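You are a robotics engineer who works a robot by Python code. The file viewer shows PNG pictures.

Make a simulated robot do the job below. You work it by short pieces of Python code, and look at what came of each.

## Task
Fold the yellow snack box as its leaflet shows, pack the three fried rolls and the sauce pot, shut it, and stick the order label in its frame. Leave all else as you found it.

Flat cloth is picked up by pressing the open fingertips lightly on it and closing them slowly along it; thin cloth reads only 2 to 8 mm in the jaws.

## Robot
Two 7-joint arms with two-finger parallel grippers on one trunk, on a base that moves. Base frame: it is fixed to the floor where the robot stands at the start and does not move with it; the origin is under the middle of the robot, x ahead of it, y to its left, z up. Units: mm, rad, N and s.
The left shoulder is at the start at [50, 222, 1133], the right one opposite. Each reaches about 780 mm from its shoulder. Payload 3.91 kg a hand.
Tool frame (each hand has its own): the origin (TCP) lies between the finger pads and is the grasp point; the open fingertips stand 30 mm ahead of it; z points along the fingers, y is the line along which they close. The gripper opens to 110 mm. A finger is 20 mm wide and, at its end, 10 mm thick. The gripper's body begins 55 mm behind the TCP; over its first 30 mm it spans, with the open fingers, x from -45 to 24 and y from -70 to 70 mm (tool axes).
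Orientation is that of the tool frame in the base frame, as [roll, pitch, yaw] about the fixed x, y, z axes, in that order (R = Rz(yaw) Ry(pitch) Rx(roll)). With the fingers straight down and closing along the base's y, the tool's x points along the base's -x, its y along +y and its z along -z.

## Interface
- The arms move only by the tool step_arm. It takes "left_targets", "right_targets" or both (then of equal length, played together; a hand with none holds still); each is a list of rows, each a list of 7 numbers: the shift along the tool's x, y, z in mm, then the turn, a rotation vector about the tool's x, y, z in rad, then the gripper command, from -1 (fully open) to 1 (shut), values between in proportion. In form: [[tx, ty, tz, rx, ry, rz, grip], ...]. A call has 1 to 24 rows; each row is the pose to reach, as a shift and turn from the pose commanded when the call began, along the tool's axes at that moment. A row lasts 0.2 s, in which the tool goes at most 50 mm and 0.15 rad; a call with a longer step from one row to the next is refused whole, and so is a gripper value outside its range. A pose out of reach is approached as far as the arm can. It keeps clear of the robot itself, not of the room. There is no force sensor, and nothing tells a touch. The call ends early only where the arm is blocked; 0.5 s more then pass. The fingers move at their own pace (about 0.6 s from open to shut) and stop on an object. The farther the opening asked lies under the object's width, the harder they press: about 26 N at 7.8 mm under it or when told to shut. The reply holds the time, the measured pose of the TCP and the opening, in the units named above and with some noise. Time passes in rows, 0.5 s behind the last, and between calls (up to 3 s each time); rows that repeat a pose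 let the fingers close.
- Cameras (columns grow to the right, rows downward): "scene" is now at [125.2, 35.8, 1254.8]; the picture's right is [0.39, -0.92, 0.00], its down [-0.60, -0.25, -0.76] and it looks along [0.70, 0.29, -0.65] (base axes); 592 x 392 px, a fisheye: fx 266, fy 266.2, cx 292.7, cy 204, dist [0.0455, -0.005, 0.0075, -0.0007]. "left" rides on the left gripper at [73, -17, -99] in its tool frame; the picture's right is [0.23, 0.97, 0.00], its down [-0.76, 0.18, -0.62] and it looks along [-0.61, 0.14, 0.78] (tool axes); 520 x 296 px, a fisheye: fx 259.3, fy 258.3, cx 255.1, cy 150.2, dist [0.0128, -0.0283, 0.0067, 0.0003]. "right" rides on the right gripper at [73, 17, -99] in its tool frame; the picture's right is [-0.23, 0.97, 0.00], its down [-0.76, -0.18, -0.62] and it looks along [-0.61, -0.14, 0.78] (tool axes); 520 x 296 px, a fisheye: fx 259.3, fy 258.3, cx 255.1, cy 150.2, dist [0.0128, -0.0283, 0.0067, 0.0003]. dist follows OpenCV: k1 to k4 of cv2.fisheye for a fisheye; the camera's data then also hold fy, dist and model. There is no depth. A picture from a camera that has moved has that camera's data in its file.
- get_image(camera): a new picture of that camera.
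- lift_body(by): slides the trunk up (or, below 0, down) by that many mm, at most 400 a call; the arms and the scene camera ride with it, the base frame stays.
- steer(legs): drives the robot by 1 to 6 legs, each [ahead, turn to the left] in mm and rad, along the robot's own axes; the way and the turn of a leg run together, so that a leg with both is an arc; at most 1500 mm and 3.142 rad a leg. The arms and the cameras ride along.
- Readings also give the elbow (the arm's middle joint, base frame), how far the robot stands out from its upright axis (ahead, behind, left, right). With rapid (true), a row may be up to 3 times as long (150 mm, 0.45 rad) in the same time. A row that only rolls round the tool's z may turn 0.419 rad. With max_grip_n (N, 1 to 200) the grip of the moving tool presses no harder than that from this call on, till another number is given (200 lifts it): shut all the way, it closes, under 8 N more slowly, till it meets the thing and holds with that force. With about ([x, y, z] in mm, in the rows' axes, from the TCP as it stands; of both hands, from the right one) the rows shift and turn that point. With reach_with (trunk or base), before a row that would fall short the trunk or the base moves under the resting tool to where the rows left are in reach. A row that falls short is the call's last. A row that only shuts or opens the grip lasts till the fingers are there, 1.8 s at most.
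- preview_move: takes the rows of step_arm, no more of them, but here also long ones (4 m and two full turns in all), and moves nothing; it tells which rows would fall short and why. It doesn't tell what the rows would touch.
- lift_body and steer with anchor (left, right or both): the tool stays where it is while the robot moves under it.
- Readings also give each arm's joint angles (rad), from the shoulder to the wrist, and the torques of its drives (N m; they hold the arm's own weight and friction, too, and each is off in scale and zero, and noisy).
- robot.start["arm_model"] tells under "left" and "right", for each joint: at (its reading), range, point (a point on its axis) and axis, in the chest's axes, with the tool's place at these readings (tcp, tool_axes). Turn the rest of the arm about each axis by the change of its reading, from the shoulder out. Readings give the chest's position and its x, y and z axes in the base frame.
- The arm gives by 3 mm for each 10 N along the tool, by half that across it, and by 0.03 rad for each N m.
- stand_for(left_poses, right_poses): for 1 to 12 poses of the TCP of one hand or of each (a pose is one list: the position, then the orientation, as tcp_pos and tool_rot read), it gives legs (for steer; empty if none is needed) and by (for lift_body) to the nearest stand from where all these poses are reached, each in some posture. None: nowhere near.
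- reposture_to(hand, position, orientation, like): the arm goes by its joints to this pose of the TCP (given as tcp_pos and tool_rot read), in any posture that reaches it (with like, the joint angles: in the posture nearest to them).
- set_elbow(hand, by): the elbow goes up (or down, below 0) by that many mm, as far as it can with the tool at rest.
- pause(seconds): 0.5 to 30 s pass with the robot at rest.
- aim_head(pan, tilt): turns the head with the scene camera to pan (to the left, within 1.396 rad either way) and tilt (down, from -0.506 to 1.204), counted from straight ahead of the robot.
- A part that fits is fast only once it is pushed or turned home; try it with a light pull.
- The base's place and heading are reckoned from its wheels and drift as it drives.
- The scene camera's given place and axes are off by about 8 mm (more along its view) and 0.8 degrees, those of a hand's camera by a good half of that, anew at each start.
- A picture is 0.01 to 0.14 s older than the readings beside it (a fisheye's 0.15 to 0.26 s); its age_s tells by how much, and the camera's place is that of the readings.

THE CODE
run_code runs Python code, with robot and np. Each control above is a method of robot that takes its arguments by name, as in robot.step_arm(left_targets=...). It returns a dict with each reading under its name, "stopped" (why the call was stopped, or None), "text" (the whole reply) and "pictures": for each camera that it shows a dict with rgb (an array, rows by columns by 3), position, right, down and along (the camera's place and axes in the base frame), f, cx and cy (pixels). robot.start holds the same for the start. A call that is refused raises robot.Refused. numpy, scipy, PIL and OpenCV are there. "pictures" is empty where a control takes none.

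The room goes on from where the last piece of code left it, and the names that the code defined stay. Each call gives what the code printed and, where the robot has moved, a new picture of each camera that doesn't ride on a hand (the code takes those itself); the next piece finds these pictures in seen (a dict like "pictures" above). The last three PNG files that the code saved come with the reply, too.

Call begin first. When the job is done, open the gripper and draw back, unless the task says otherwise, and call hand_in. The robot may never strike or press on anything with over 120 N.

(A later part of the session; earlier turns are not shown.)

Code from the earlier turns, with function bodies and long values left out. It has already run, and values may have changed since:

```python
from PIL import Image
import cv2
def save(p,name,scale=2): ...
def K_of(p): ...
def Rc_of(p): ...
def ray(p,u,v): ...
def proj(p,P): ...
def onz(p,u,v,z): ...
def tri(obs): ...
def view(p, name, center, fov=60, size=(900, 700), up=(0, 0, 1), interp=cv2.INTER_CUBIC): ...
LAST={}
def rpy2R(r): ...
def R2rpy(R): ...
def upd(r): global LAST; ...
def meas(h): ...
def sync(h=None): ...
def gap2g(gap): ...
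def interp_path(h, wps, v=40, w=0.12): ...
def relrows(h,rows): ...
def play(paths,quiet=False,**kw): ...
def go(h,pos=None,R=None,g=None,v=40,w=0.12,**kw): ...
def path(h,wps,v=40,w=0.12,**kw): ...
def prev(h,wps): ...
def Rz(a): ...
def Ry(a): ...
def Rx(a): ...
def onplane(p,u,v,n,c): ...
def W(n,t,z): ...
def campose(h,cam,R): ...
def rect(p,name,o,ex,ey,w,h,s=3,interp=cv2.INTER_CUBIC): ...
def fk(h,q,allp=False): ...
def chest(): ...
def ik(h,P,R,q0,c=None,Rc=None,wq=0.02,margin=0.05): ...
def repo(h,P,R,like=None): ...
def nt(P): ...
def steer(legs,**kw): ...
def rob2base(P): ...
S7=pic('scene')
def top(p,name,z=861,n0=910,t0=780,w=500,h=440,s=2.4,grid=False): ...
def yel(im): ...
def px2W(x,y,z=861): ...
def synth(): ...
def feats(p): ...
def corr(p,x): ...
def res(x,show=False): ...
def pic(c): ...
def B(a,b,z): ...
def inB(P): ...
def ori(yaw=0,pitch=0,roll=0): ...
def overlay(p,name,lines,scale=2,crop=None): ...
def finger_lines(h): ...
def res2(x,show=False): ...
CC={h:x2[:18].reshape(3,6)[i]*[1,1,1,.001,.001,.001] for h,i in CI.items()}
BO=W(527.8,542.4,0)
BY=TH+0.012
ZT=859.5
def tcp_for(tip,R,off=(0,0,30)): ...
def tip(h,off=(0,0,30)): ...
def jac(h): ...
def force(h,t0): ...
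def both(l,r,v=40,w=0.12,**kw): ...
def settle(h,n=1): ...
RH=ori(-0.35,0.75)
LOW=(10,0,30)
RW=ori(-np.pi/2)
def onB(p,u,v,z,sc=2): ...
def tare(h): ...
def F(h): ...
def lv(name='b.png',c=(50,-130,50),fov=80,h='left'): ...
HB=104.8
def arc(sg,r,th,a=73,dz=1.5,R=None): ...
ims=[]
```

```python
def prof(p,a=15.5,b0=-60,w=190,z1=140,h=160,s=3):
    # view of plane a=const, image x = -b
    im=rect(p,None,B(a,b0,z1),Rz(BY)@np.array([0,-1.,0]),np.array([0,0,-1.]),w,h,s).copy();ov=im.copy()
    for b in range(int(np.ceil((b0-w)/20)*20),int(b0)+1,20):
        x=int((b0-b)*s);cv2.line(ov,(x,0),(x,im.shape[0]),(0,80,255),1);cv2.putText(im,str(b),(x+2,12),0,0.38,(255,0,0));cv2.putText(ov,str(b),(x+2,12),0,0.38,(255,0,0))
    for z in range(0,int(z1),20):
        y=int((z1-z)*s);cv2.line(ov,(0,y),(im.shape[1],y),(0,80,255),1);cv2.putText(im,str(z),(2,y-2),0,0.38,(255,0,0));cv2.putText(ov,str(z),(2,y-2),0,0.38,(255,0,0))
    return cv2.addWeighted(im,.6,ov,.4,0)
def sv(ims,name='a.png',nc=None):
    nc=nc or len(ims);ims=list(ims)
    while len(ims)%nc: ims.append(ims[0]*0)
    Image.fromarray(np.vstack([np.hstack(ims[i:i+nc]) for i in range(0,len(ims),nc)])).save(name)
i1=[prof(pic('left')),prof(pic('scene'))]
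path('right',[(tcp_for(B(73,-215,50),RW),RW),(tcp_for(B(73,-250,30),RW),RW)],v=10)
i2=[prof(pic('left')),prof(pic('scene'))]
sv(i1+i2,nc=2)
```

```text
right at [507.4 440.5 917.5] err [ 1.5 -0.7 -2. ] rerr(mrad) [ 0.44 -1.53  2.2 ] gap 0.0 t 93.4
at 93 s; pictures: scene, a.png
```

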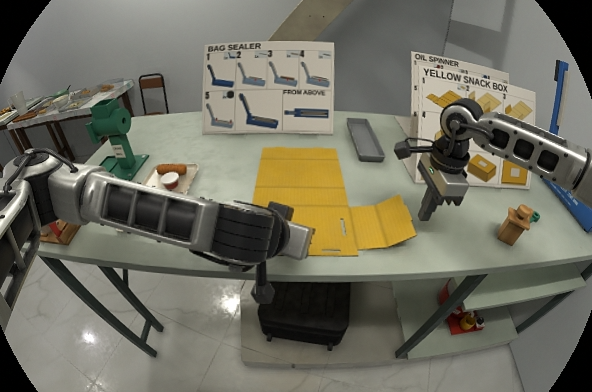

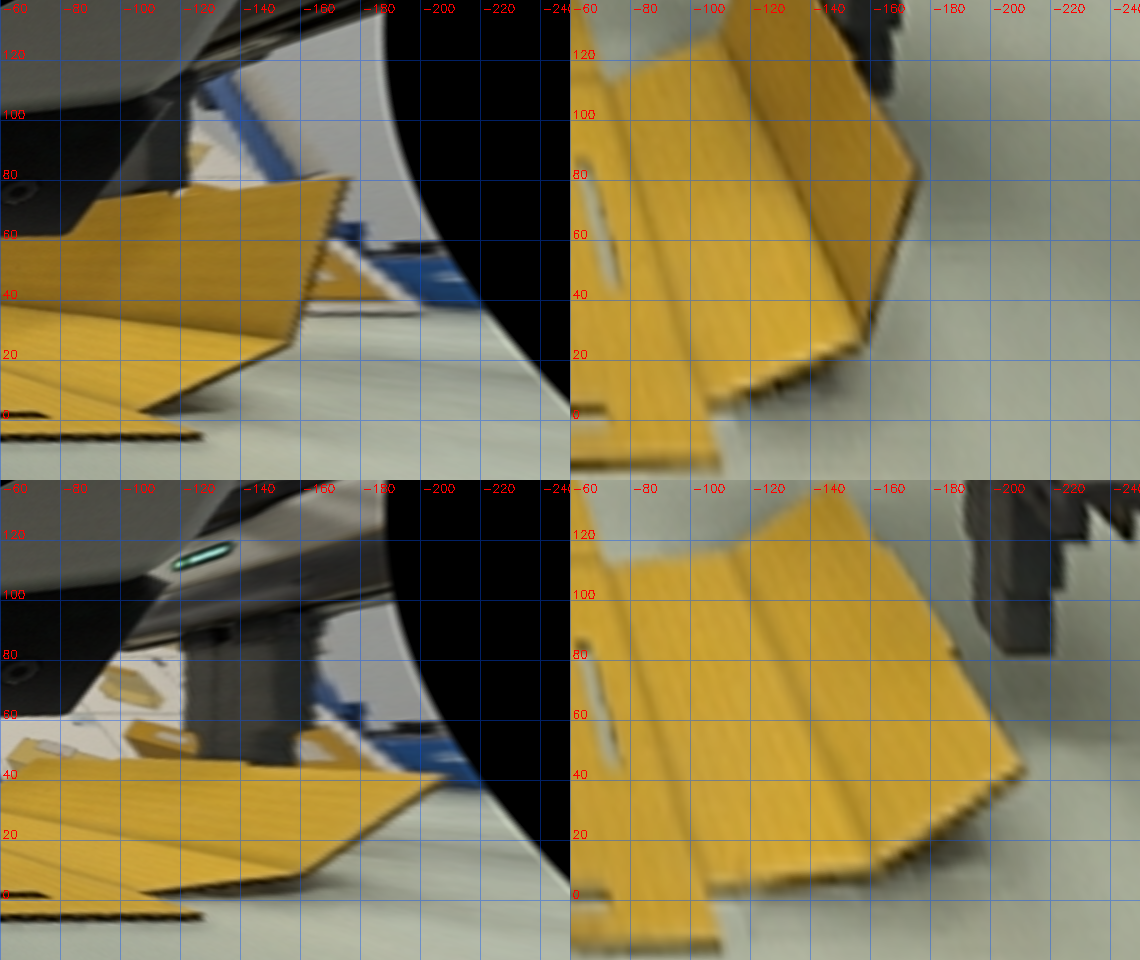

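```python
def roll2(sg,phi,al,R,a=75,s=52,Lo=57):
    ph,A=np.radians([phi,al]);H=np.array([HB+Lo*np.cos(ph),3+Lo*np.sin(ph)])
    d=np.array([np.cos(A),np.sin(A)]);n=np.array([np.sin(A),-np.cos(A)])
    c=H+62*d+3*n-np.array([0,62-s]) if al<=90 else H+s*d+3*n
    return (tcp_for(B(a,sg*(c[0]+10),c[1]),R),R)
go('right',tcp_for(B(75,-228,36),RW),quiet=True)
ims=[]
for seq in [[(8,38),(11,46),(14,55),(15,63),(15,70)],[(15,78),(15,85),(15,92)],[(15,100),(15,108),(15,115)]]:
    path('right',[roll2(-1,ph,al,RW) for ph,al in seq],quiet=True);print(seq[-1],tip('right'),F('right'),F('left'))
    ims.append(prof(pic('left')))
sv(ims)
```

```text
(15, 70) [  76.59 -194.76   63.6 ] [-0.4 -1.2  0.4] [-1.4  3.1 13.1]
(15, 92) [  79.06 -172.2    68.1 ] [-0.2 -1.1 -0.2] [-1.   2.6 12.7]
(15, 115) [  76.53 -151.84   63.9 ] [-0.3 -1.7  0.2] [-1.4  2.8 13.1]
at 98 s; pictures: scene, a.png
```

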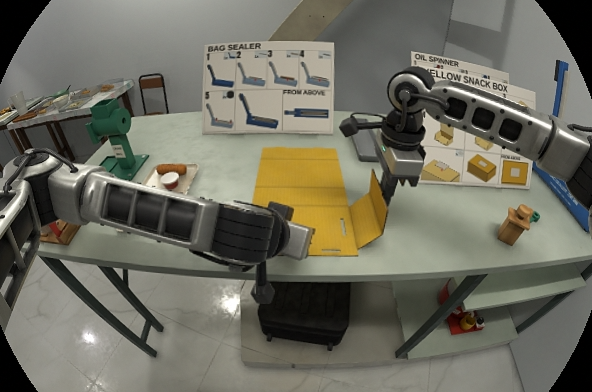

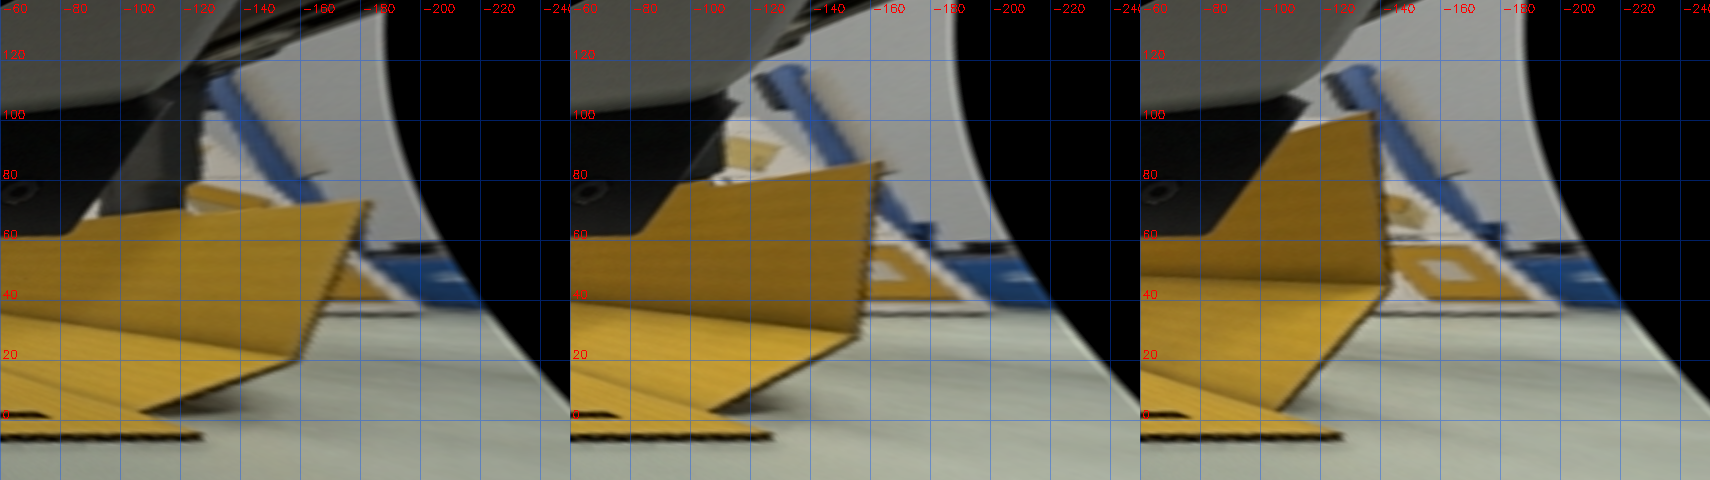

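```python
def hand_boxes(h,gap):
    g=gap/2;cy=-17 if h=='left' else 17
    return {'f+':((-10,g,5),(10,g+10,30)),'f-':((-10,-g-10,5),(10,-g,30)),'F+':((-12,g,-55),(12,g+15,5)),'F-':((-12,-g-15,-55),(12,-g,5)),
     'body':((-45,-70,-85),(24,70,-55)),'body2':((-45,-65,-130),(30,65,-85)),'wrist':((-45,-45,-230),(45,45,-130)),'cam':((58,cy-24,-135),(108,cy+24,-85))}
def box_pts(lo,hi,d=8):
    ax=[np.linspace(lo[i],hi[i],max(2,int((hi[i]-lo[i])/d)+1)) for i in range(3)]
    G=np.stack(np.meshgrid(*ax,indexing='ij'),-1).reshape(-1,3)
    return G[((G==np.array(lo))|(G==np.array(hi))).any(1)]
def hand_pts(h,P,R,gap=0,skip=()): return np.vstack([box_pts(*b) for k,b in hand_boxes(h,gap).items() if k not in skip])@R.T+P
def clear(h,P,R,pts,gap=0,skip=()):
    L=(pts-P)@R;out={}
    for k,(lo,hi) in hand_boxes(h,gap).items():
        if k in skip: continue
        d=np.maximum(np.array(lo)-L,L-np.array(hi));out[k]=(np.linalg.norm(np.maximum(d,0),axis=1)+np.minimum(d.max(1),0)).min()
    k=min(out,key=out.get);return k,round(float(out[k]),1)
def Bs(A): A=np.asarray(A,float);return A@Rz(BY).T+BO+np.array([0,0,ZT])
def wing_pts(sg,phi,th2):
    ph,A=np.radians([phi,phi+th2]);H1=np.array([HB,3]);H2=H1+57*np.array([np.cos(ph),np.sin(ph)]);E=H2+62*np.array([np.cos(A),np.sin(A)])
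    pr=np.vstack([np.linspace(H1,H2,10),np.linspace(H2,E,10)])
    return Bs([(a,sg*b,z) for b,z in pr for a in np.linspace(15,132,16)])
def wall1(sg,phi,R,a=75,s=48):
    ph=np.radians(phi);d=np.array([np.cos(ph),np.sin(ph)]);n=np.array([np.sin(ph),-np.cos(ph)])
    c=np.array([HB,3])+57*d+3*n-np.array([0,57-s]) if phi<=90 else np.array([HB,3])+s*d+3*n
    return (tcp_for(B(a,sg*(c[0]+10),c[1]),R),R)
PL,RL_=meas('left')
for ph in [70,90,105,120]:
    P,R=wall1(-1,ph,RW);w=wing_pts(-1,ph,29)
    print(ph,clear('left',PL,RL_,w),clear('left',PL,RL_,hand_pts('right',P,R)),clear('right',P,R,w,skip=('f+','f-')))
P2=tcp_for(B(15,30,3),RH,LOW)
for ph in [90,105,120]:
    P,R=wall1(-1,ph,RW);w=wing_pts(-1,ph,29)
    print(ph,clear('left',P2,RH,w),clear('left',P2,RH,hand_pts('right',P,R)))
for t in [(75,-60,110),(75,-40,60),(75,-50,20)]:
    P=tcp_for(B(*t),RW);print(t,clear('left',P2,RH,hand_pts('right',P,RW)),clear('left',PL,RL_,hand_pts('right',P,RW)))
```

```text
70 ('body', 78.2) ('body', 79.3) ('F+', 3.3)
90 ('body', 40.3) ('body', 63.5) ('F+', 8.6)
105 ('body', 17.4) ('body', 52.3) ('F+', 14.5)
120 ('body', 19.5) ('body', 40.5) ('F+', 18.7)
90 ('body', 61.8) ('body', 78.5)
105 ('body', 44.2) ('body', 68.2)
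120 ('body', 40.4) ('body', 57.6)
(75, -60, 110) ('body2', 85.6) ('body', 65.7)
(75, -40, 60) ('body', 46.5) ('body2', 27.3)
(75, -50, 20) ('body', 27.6) ('body', 2.2)
at 98 s; pictures: none, as the robot has not moved
```

```python
path('right',[wall1(-1,ph,RW) for ph in [48,55,62,70,78,86,94,102,110,116,121]],quiet=True);print(tip('right'),F('right'),F('left'))
i1=[prof(pic('left'),b0=0),prof(pic('scene'),b0=0)]
path('right',[wall1(-1,ph,RW) for ph in [110,100,90]]+[(tcp_for(B(75,-135,55),RW),RW),(tcp_for(B(75,-135,135),RW),RW)],quiet=True)
sv(i1+[prof(pic('left'),b0=0),prof(pic('scene'),b0=0)],nc=2)
```

```text
[ 78.34 -94.65  43.7 ] [-0.5 -1.3  0.4] [-1.5  2.9 12.9]
at 102 s; pictures: scene, a.png
```

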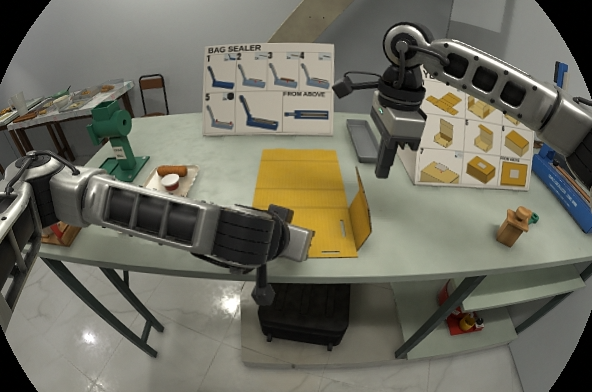

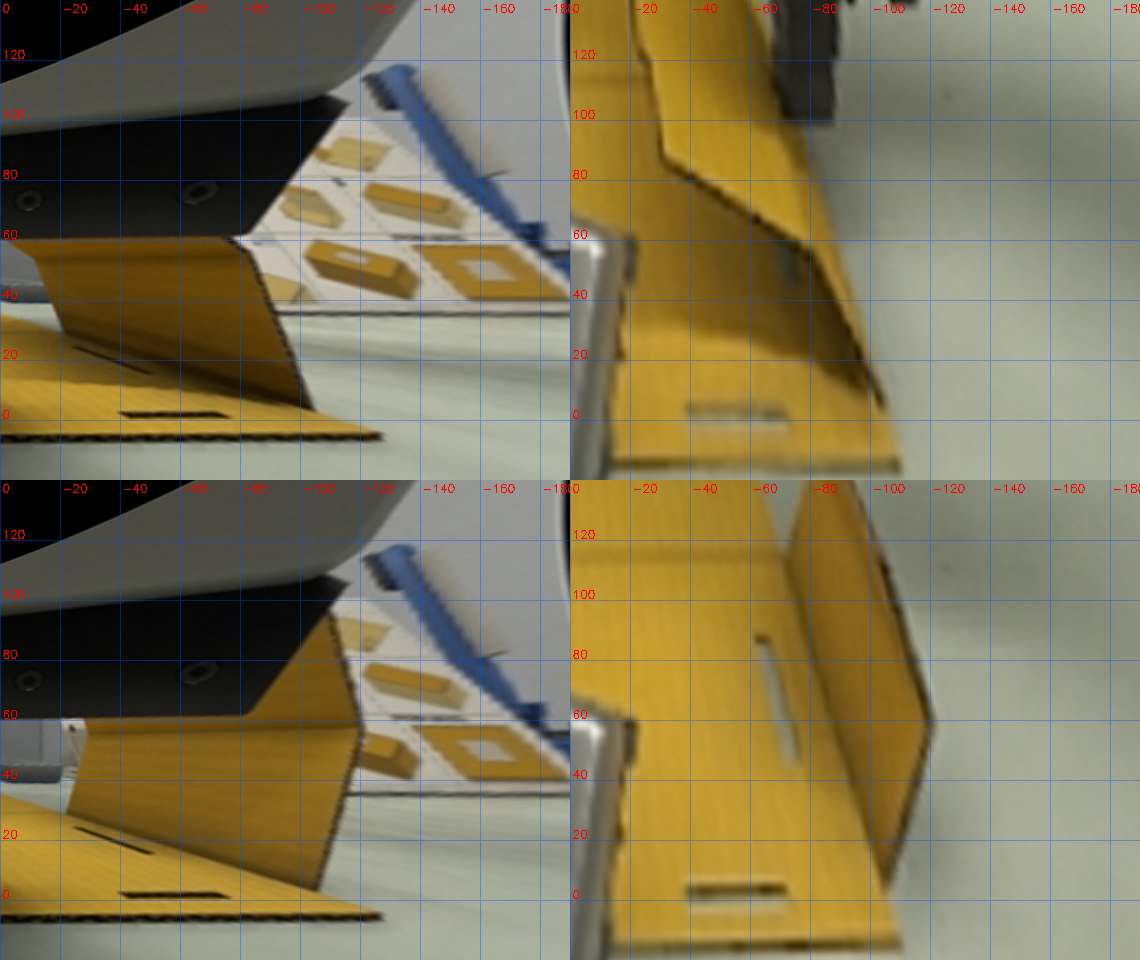

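```python
P2=tcp_for(B(12,50,3),RH,LOW)
for ph in [120,135,148]:
    P,R=wall1(-1,ph,RW);w=wing_pts(-1,ph,30)
    print(ph,clear('left',P2,RH,w),clear('left',P2,RH,hand_pts('right',P,R)))
def hold(h,a,b,R,z=-3):
    path(h,[(tcp_for(B(a,b,15),R,LOW),R),(tcp_for(B(a,b,8),R,LOW),R)],quiet=True);settle(h);tare(h)
    go(h,tcp_for(B(a,b,z),R,LOW),v=4,quiet=True);print('hold',tip(h,LOW),F(h))
go('left',tcp_for(B(40,20,15),RH,LOW),v=6,quiet=True)
hold('left',12,50,RH)
path('right',[(tcp_for(B(75,-138,48),RW),RW)]+[wall1(-1,ph,RW) for ph in [80,90,100,110,120,126,132]],quiet=True);print(tip('right'),F('right'),F('left'))
sv([prof(pic('left'),b0=40),prof(pic('scene'),b0=40)])
```

```text
120 ('body', 49.4) ('body', 74.2)
135 ('F-', 47.7) ('body', 63.4)
148 ('F-', 32.0) ('body', 55.4)
hold [12.05 48.7   2.17] [-0.2  2.   8.8]
[ 76.41 -86.09  38.3 ] [-0.4 -1.7  2. ] [-0.9  2.8  9.7]
at 108 s; pictures: scene, a.png
```

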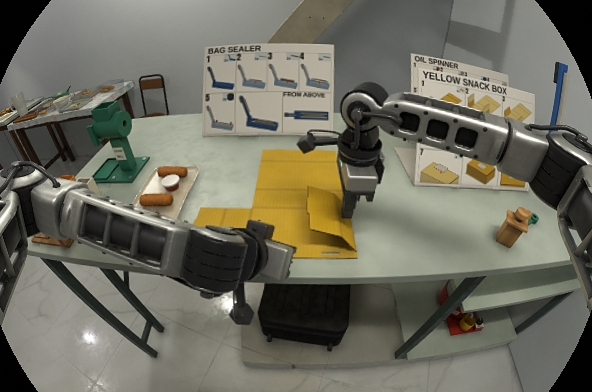

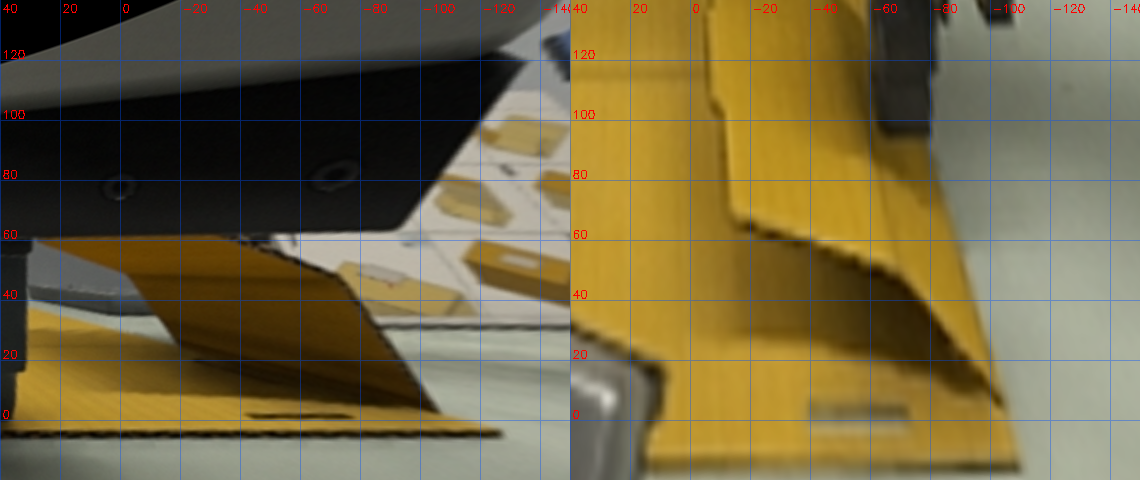

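```python
for phs in [[138,143],[147,151]]:
    path('right',[wall1(-1,ph,RW) for ph in phs],quiet=True);print(tip('right'),F('right'),F('left'))
i1=[prof(pic('left'),b0=40),prof(pic('scene'),b0=40)]
upd(robot.pause(seconds=1.5))
path('right',[wall1(-1,ph,RW) for ph in [140,130,120,110,100,90]]+[(tcp_for(B(75,-135,55),RW),RW),(tcp_for(B(75,-135,135),RW),RW)],quiet=True)
sv(i1+[prof(pic('left'),b0=0),prof(pic('scene'),b0=0)],nc=2)
```

```text
[ 77.32 -79.09  33.  ] [-1.  -2.3  1.5] [-0.7  2.7  9.4]
[ 77.33 -78.62  32.4 ] [-1.3 -8.1 10.7] [-0.5  3.8  8.6]
at 113 s; pictures: scene, a.png
```

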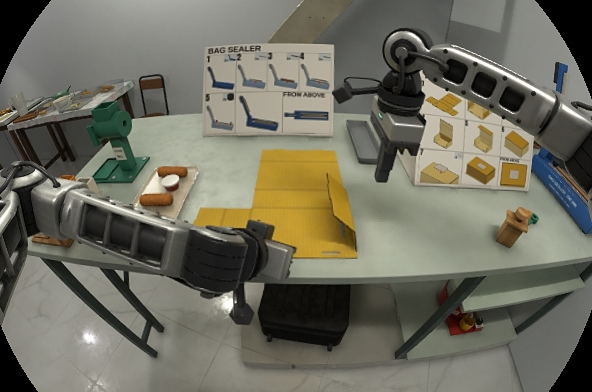

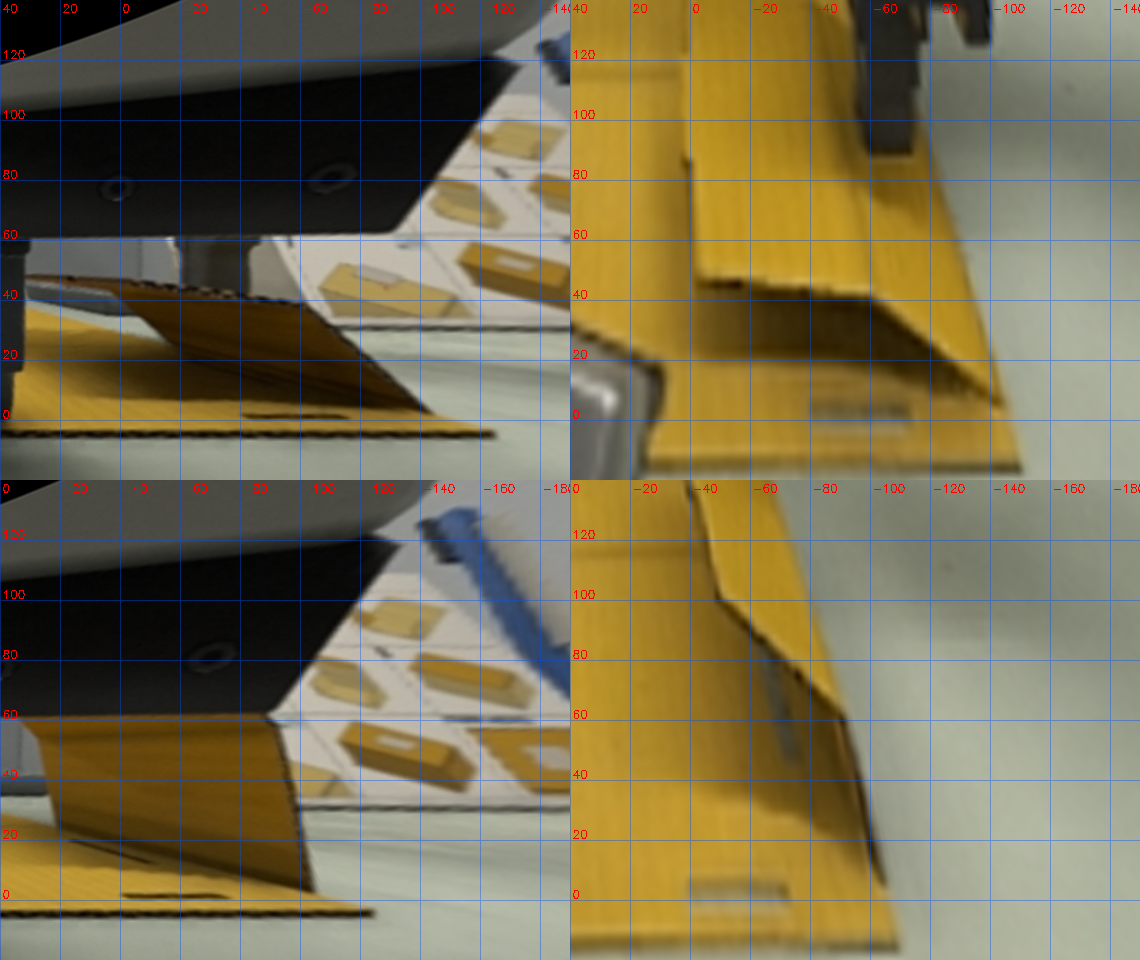

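```python
RHr=ori(0.35,0.75);RWl=ori(np.pi/2)
w=wing_pts(-1,103,31)
for a,b in [(40,-20),(40,10),(30,0),(30,-20),(20,-20),(12,-30),(12,-50)]:
    P2=tcp_for(B(a,b,3),RHr,LOW);print(a,b,clear('right',P2,RHr,w),[clear('right',P2,RHr,wing_pts(1,ph,30)) for ph in (100,120,140)])
for uv in [(335,468),(396,332),(232,460)]: print(onB(corr(S7,CC['scene']),*uv,10))
go('left',tcp_for(B(12,50,20),RH,LOW),v=6,quiet=True)
both([(B(0,120,150),RH),(B(70,235,130),RWl)],[(B(70,-190,200),RW),(B(-30,-150,170),RHr)],quiet=True)
print(LAST['left_joint angles'],LAST['right_joint angles'])
top(pic('scene'),'a.png',z=862.5,grid=True)
```

```text
40 -20 ('body', -11.0) [('body', 22.3), ('body', 20.1), ('F+', 10.4)]
40 10 ('body', -14.5) [('body', 10.4), ('body', 13.1), ('F+', -5.6)]
30 0 ('body', -9.3) [('body', 22.8), ('body', 21.9), ('F+', 0.0)]
30 -20 ('body', -4.3) [('body', 30.1), ('body', 26.6), ('F+', 10.3)]
20 -20 ('body', 3.1) [('body', 39.0), ('body', 33.7), ('F+', 13.2)]
12 -30 ('body', 13.2) [('body', 50.6), ('body', 43.1), ('F+', 23.4)]
12 -50 ('body', 19.8) [('body', 63.1), ('body', 49.4), ('F+', 40.0)]
[ 37.7  266.92  10.  ]
[274.78 269.7   10.  ]
[ 40.07 399.    10.  ]
!!! STOP/SHORT None
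time: 118.8
left_tcp_pos: [362.8, 888.8, 992.8]
left_tool_rot: [-3.062, 0.071, -1.504]
left_finger_gap: 0.1
left_joint angles: [1.635, 0.819, -1.515, 1.765, -1.613, 1.651, -0.843]
left_joint torques: [12.25, -0.47, 6.27, -0.25, -0.18, -0.02, -0.04]
left_elbow: [110.4, 1039.8, 1154.3]
right_tcp_pos: [387.9, 509.9, 1029.2]
right_tool_rot: [3.105, 0.723, -2.621]
right_finger_gap: 0.0
right_joint angles: [1.747, 1.091, -1.593, 2.513, -2.086, 1.292, -1.88]
right_joint torques: [7.89, -1.42, 4.91, -0.81, -0.51, -0.18, 0.05]
right_elbow: [301.3, 152.1, 1164.3]
right hand out of reach, approached as far as the arm can: row 19 (row 19: joint 4 at its end (1 is at the shoulder); short by 6.0 mm and 0.087 rad)
left joints allow a turn about the tool's z of: [2.094, -3.84]
right joints allow a turn about the tool's z of: [5.061, -1.222]
trunk travel left (down, up): [-380.0, 103.0]
robot x, y, heading: [-23.1, 553.5, 0.277]
stands out: [522.0, 293.0, 489.0, 535.0]
chest position: [-26.1, 555.1, 1138.0]
chest axes: [[0.9611, 0.2761, 0.0], [-0.2761, 0.9611, 0.0], [0.0, 0.0, 1.0]]
head pan, tilt: [0.002, 0.75]
Traceback (most recent call last):
  File "code39", line 8, in <module>
    both([(B(0,120,150),RH),(B(70,235,130),RWl)],[(B(70,-190,200),RW),(B(-30,-150,170),RHr)],quiet=True)
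    ~~~~^^^^^^^^^^^^^^^^^^^^^^^^^^^^^^^^^^^^^^^^^^^^^^^^^^^^^^^^^^^^^^^^^^^^^^^^^^^^^^^^^^^^^^^^^^^^^^^^
  File "code27", line 2, in both
    def both(l,r,v=40,w=0.12,**kw): return play({'left':interp_path('left',l,v,w),'right':interp_path('right',r,v,w)},**kw)
                                           ~~~~^^^^^^^^^^^^^^^^^^^^^^^^^^^^^^^^^^^^^^^^^^^^^^^^^^^^^^^^^^^^^^^^^^^^^^^^^^^^
  File "code4", line 45, in play
    raise RuntimeError('stopped')
RuntimeError: stopped
at 119 s; pictures: scene
```

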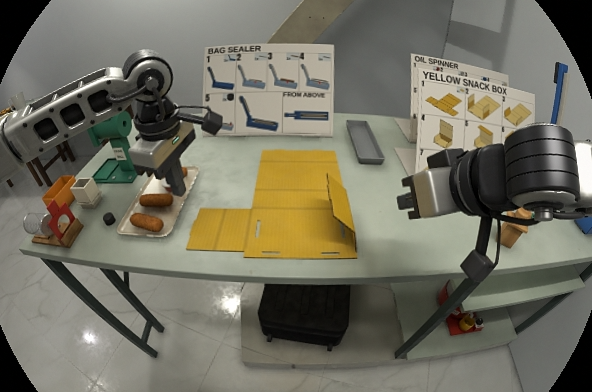

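```python
def topB(p,name=None,z=3,a1=400,b0=260,w=520,h=460,s=2.4,model=True):
    im=rect(p,None,B(a1,b0,z),Rz(BY)@np.array([0,-1.,0]),Rz(BY)@np.array([-1.,0,0]),w,h,s).copy()
    def pl(pts): cv2.polylines(im,[np.array([((b0-b)*s*8,(a1-a)*s*8) for a,b in pts]).round().astype(np.int32)],True,(255,0,0),1,cv2.LINE_AA,3)
    if model:
        pl([(0,HB),(375,HB),(375,-HB),(0,-HB)])
        for sg in(1,-1):
            pl([(48.5,sg*81.7),(94.5,sg*81.7),(94.5,sg*87.7),(48.5,sg*87.7)]);pl([(8.5,sg*38),(13.5,sg*38),(13.5,sg*72),(8.5,sg*72)])
    for a in range(int(np.ceil((a1-h)/50)*50),int(a1),50):
        y=int((a1-a)*s);cv2.line(im,(0,y),(12,y),(255,0,0),1);cv2.putText(im,str(a),(14,y+4),0,0.4,(255,0,0))
    for b in range(int(np.ceil((b0-w)/50)*50),int(b0),50):
        x=int((b0-b)*s);cv2.line(im,(x,0),(x,12),(255,0,0),1);cv2.putText(im,str(b),(x-12,24),0,0.4,(255,0,0))
    if name: Image.fromarray(im).save(name)
    return im
topB(pic('scene'),'a.png')
both([(B(32,240,100),RWl),(tcp_for(B(32,240,12),RWl),RWl)],[(B(-25,-60,130),RHr),(tcp_for(B(10,-35,40),RHr,LOW),RHr)],quiet=True)
settle('left')
topB(pic('left'),'b.png',a1=200,b0=300,w=300,h=230,s=4)
topB(pic('right'),'c.png',a1=200,b0=150,w=300,h=230,s=4)
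```

```text
at 121 s; pictures: scene, a.png, b.png, c.png
```

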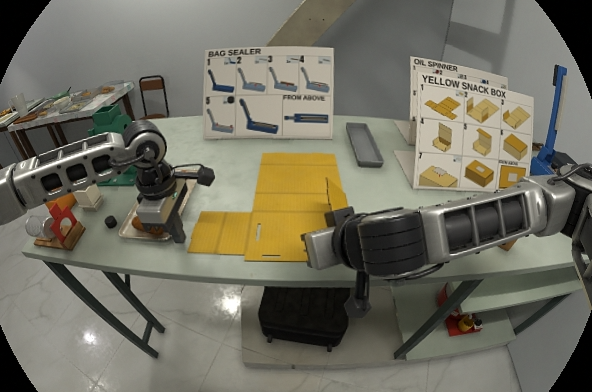

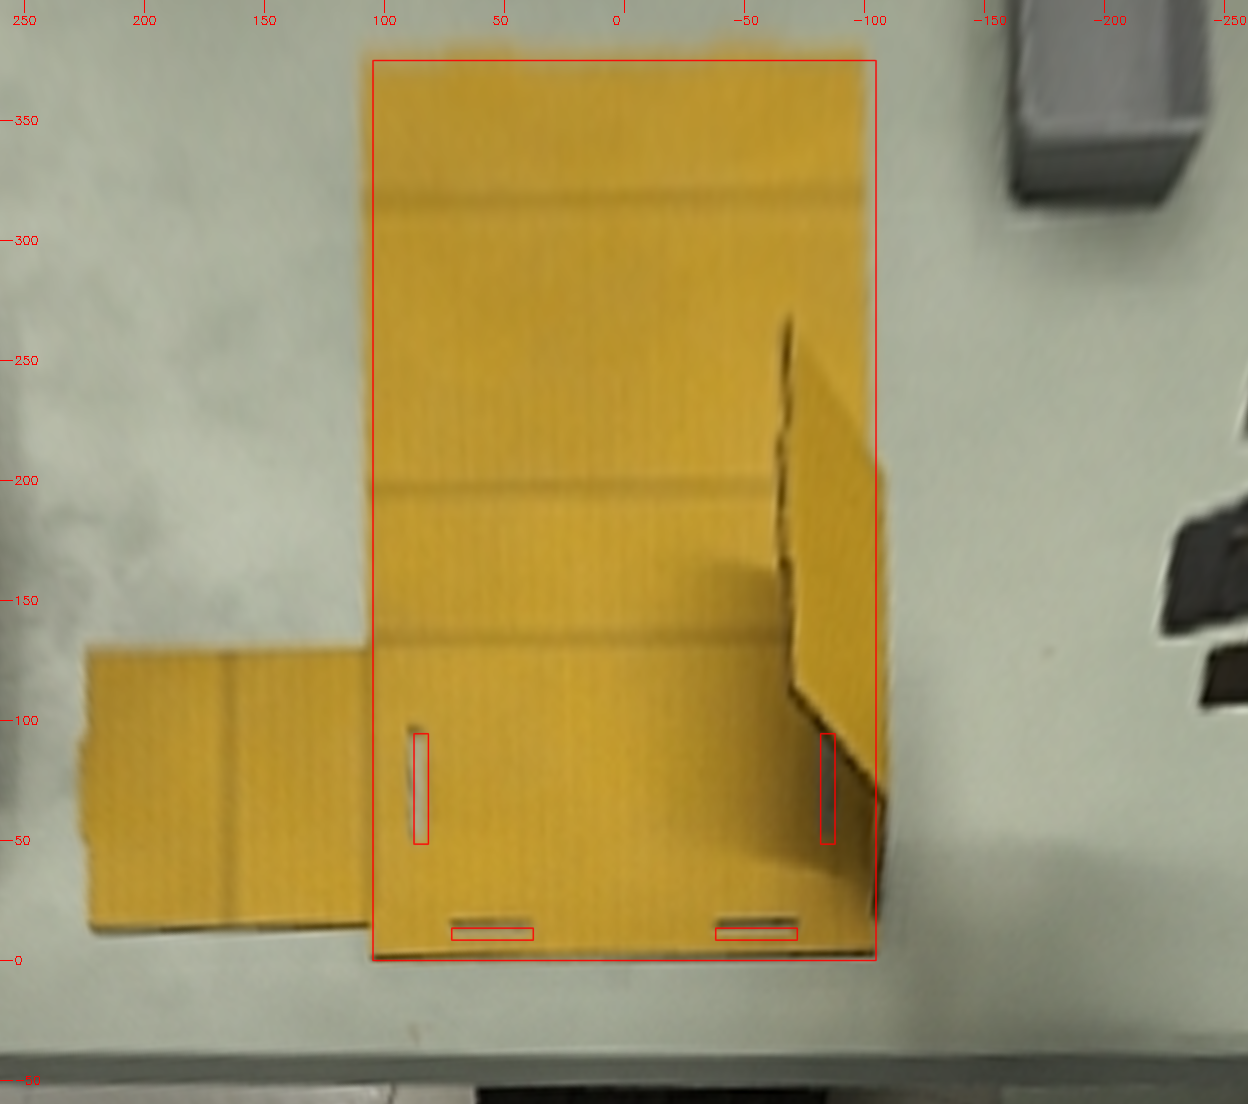

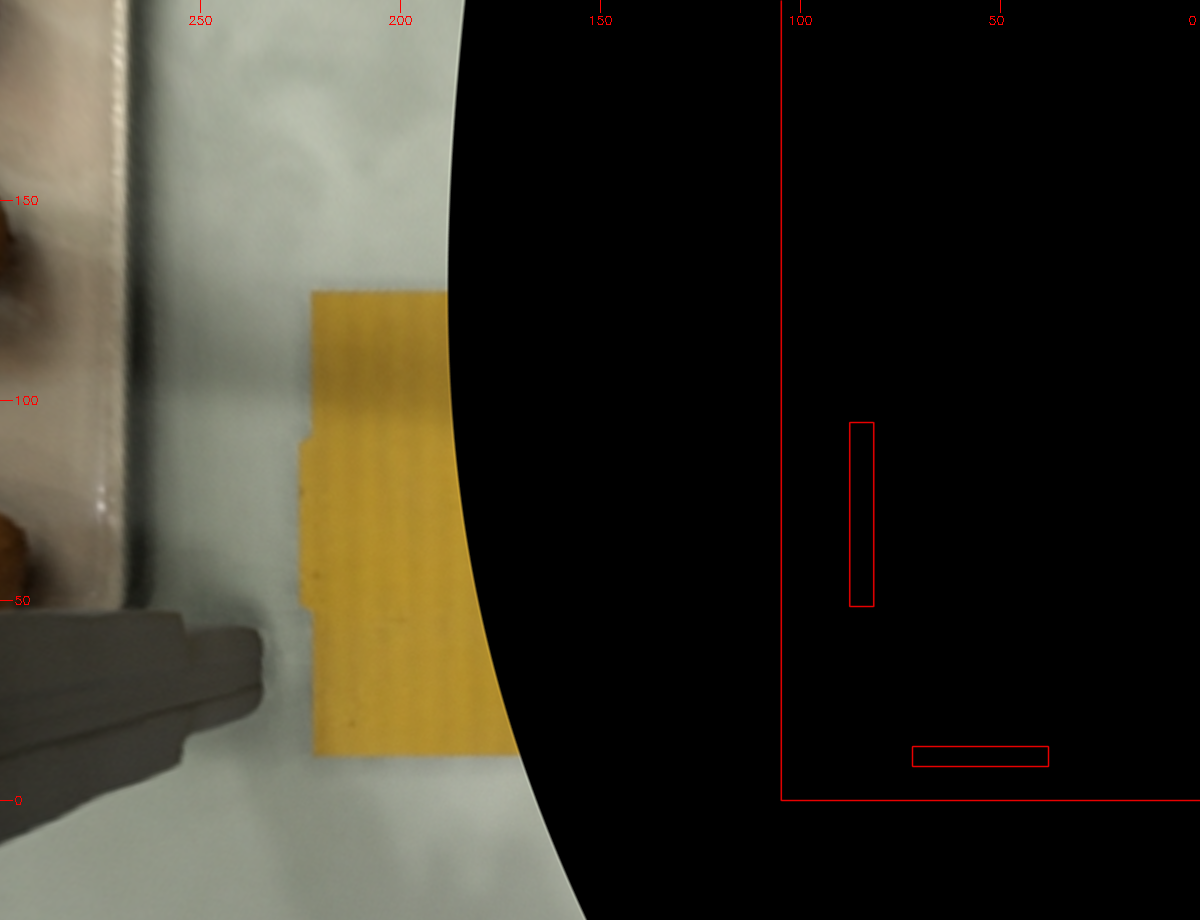

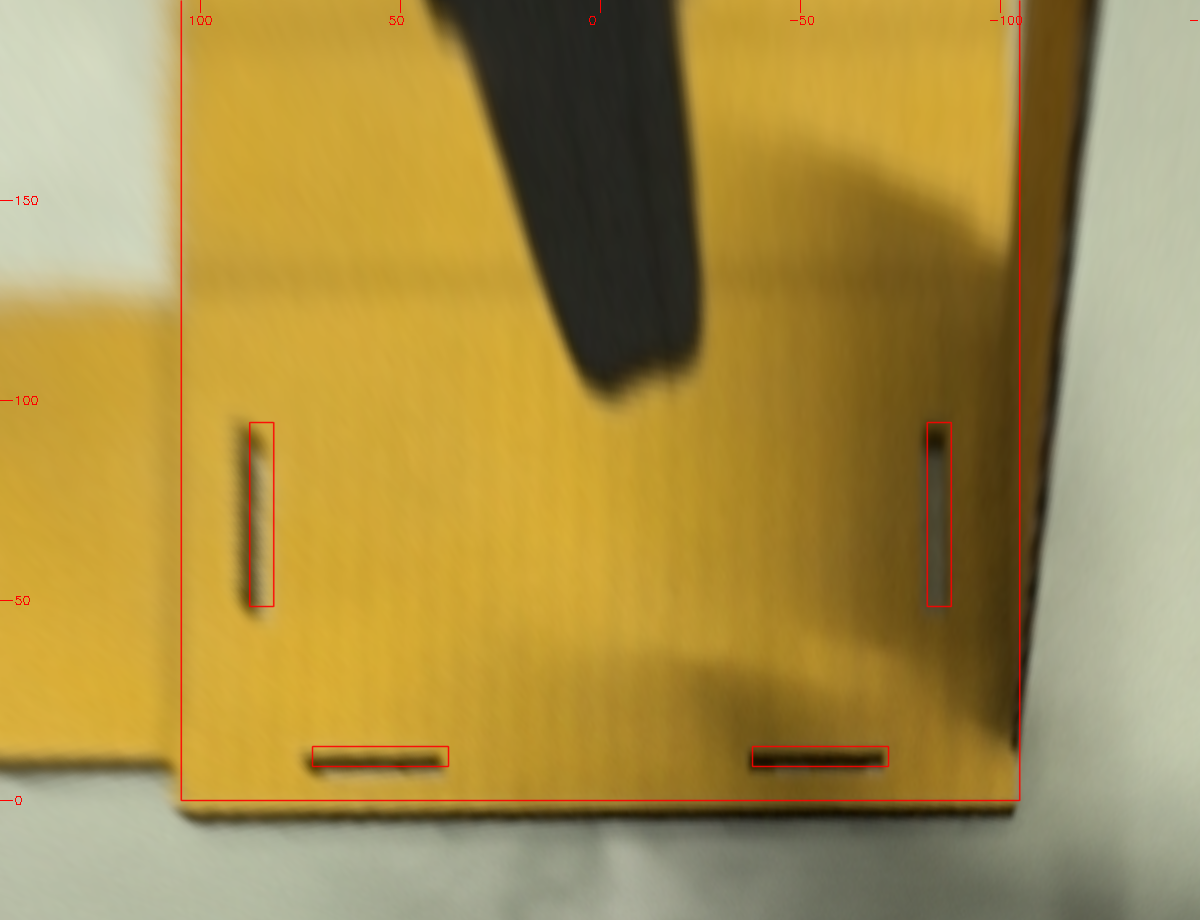

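```python
hold('right',16,-35,RHr,z=-4.5)
go('left',tcp_for(B(32,238,5),RWl),quiet=True);settle('left');tare('left')
for z in [2,1,0]:
    go('left',tcp_for(B(32,238,z),RWl),quiet=True);print(z,tip('left'),F('left'))
    if F('left')[2]>2 or tip('left')[2]<0.5: break
z0=z
for r in [120,118,116,114.5,113,112]:
    path('left',[arc(1,r,0,a=32,dz=z0,R=RWl)],quiet=True);f=F('left');print(r,tip('left'),f,F('right'))
    if f[1]>6.5: break
r0=r
ims=[]
for dr,t in [(0.5,2),(1,4),(1.5,6),(2,8)]:
    path('left',[arc(1,r0-dr,t,a=32,dz=z0,R=RWl)],quiet=True);print(t,tip('left'),F('left'),F('right'))
    ims.append(view(pic('right'),None,B(40,190,15),fov=32,size=(500,330)))
sv(ims,nc=2)
```

```text
hold [ 16.27 -34.64   4.17] [-1.3 -3.7 13.9]
2 [ 32.54 237.6    0.8 ] [1.  0.1 1.1]
1 [ 32.45 237.62   0.8 ] [0.7 0.5 3.8]
120 [ 32.33 237.36   0.8 ] [1.3 3.3 3.4] [ 0.3 -2.8 12.1]
118 [ 32.11 236.84   0.7 ] [0.5 4.8 5.9] [-0.7 -3.1 13. ]
116 [ 32.75 233.1   -0.1 ] [-0.7  4.2  6.3] [-0.3 -2.4 12.5]
114.5 [ 32.79 233.01  -0.1 ] [0.6 5.6 6.1] [ 0.4 -2.8 12.4]
113 [ 32.79 232.94  -0.1 ] [0.3 9.8 6.5] [ 0.4 -3.1 12.3]
2 [ 32.71 232.77   0.  ] [ 1.8  9.1 -2.2] [ 0.2 -3.3 12.8]
4 [ 33.16 232.69   4.81] [ 1.  10.1 -1.4] [-0.6 -5.2 13.2]
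6 [ 33.74 231.07   8.51] [ 0.7 10.3 -1.1] [-0.9 -5.5 13.4]
8 [ 32.43 230.63  13.11] [ 0.8 10.4 -0.8] [-0.9 -5.5 13.4]
at 131 s; pictures: scene, a.png
```

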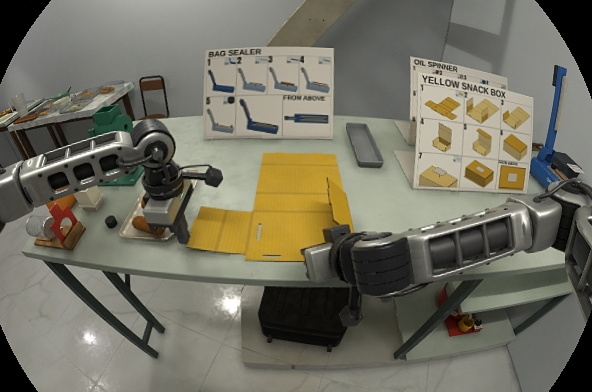

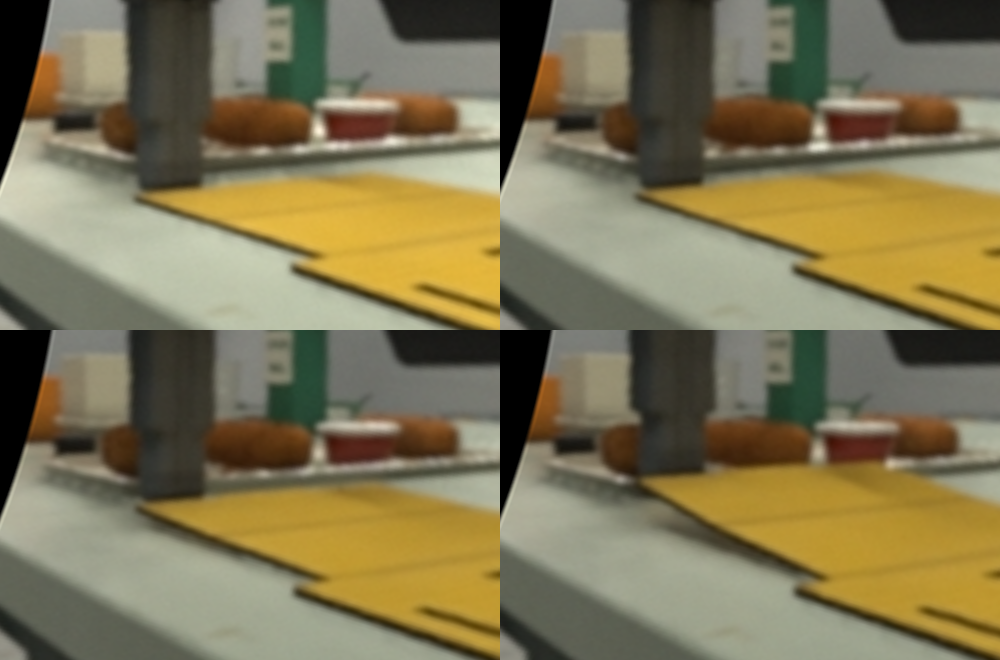

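```python
ims=[]
for seq in [[(111,11),(111,14)],[(110.5,17),(110,20)],[(109,24),(108,28)],[(106,31),(103,34),(99,36),(95,38),(91,39),(88,40)]]:
    path('left',[arc(1,r,t,a=32,dz=0,R=RWl) for r,t in seq],quiet=True);print(seq[-1],tip('left'),F('left'),F('right'))
    ims.append(prof(pic('right'),a=12,b0=240))
    if F('left')[1]>15: break
sv(ims,nc=2)
```

```text
(111, 14) [ 34.08 227.61  24.21] [1.4 9.7 0.7] [-1.  -5.9 13.6]
(110, 20) [ 34.01 221.88  33.4 ] [1.3 7.  0.6] [-1.2 -5.3 13.4]
(108, 28) [ 32.25 211.68  48.9 ] [0.7 3.5 0.2] [-0.1 -4.6 12.5]
(88, 40) [ 33.77 182.    54.9 ] [-0.1  1.5  0.5] [-0.6 -4.7 13.4]
at 135 s; pictures: scene, a.png
```

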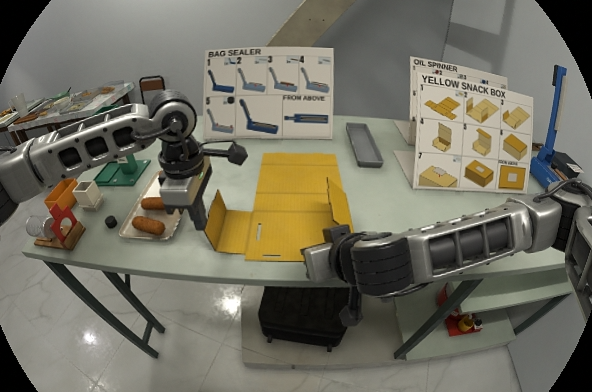

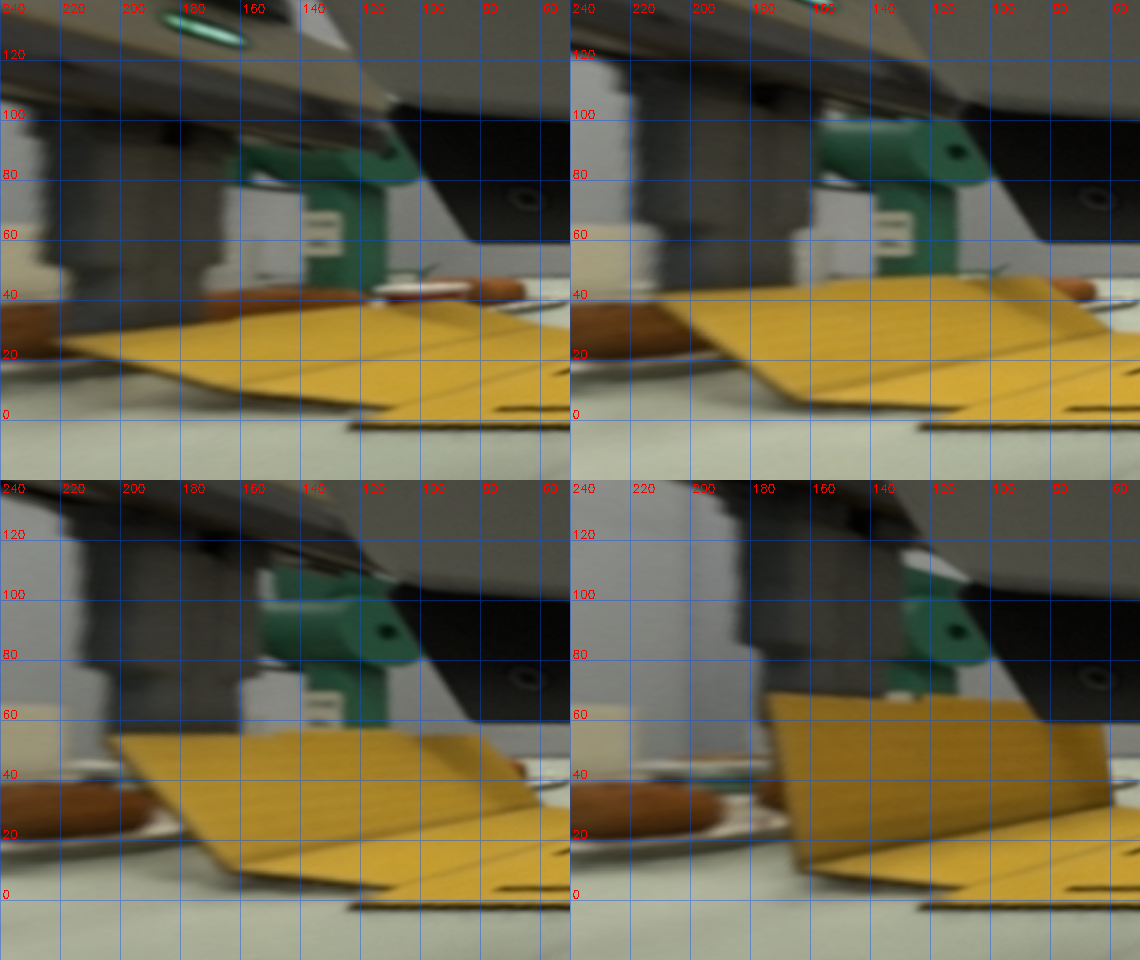

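```python
ims=[]
for seq in [[(88,44),(87,48),(86,52)],[(85,57),(83,62),(80,66)],[(74,68),(68,70),(62,72)]]:
    path('left',[arc(1,r,t,a=32,dz=0,R=RWl) for r,t in seq],quiet=True);print(seq[-1],tip('left'),F('left'),F('right'))
    ims.append(prof(pic('right'),a=12,b0=200))
    if F('left')[1]>10: break
sv(ims)
```

```text
(86, 52) [ 33.63 167.97  66.1 ] [ 0.4  1.3 -2. ] [-0.3 -4.8 12.9]
(80, 66) [ 33.38 149.18  69.4 ] [-0.1  1.1  0.2] [-0.3 -4.5 12.8]
(62, 72) [ 32.54 133.92  55.1 ] [ 0.4  0.8 -1.6] [-0.7 -4.7 13.1]
at 138 s; pictures: scene, a.png
```

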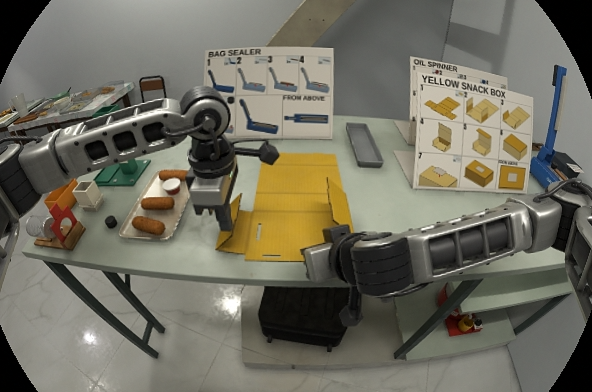

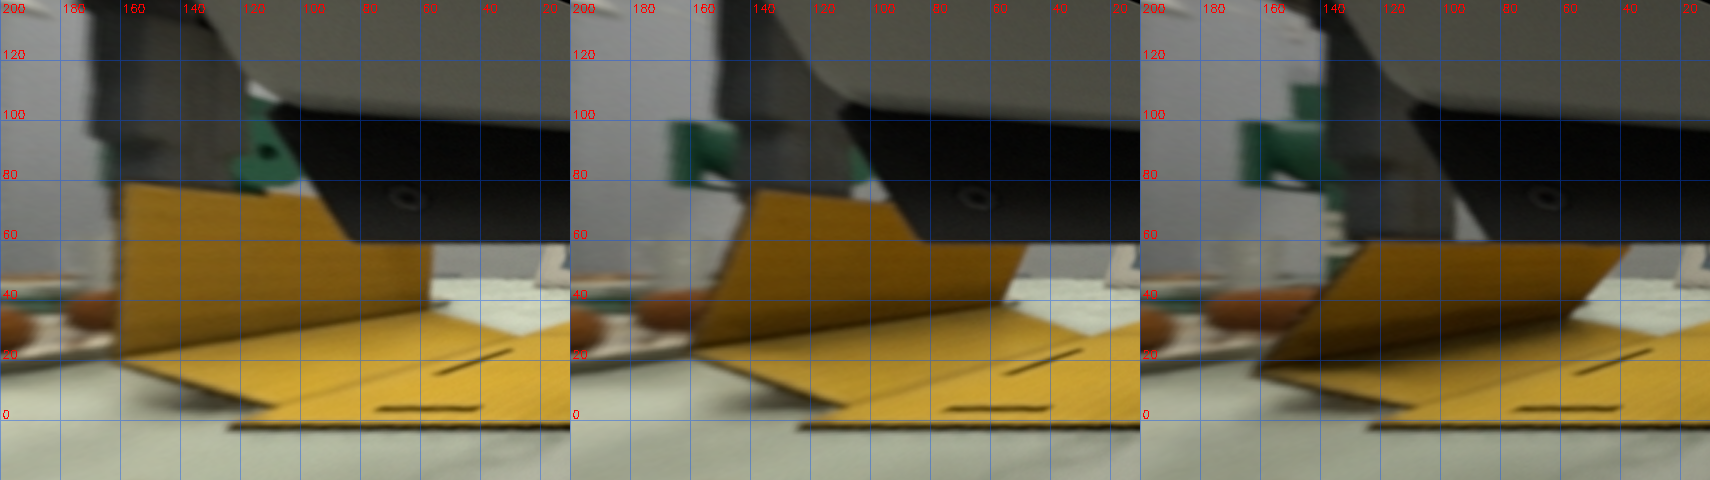

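```python
path('left',[(tcp_for(B(32,150,62),RWl),RWl),(tcp_for(B(32,185,62),RWl),RWl),(tcp_for(B(45,190,30),RWl),RWl),(tcp_for(B(45,184,8),RWl),RWl)],v=15,quiet=True);settle('left');tare('left');print(tip('left'))
sv([prof(pic('right'),a=12,b0=200),prof(pic('scene'),a=12,b0=200)])
topB(pic('left'),'b.png',z=8,a1=150,b0=220,w=150,h=160,s=4)
```

```text
[ 45.89 185.28   9.5 ]
at 141 s; pictures: scene, a.png, b.png
```

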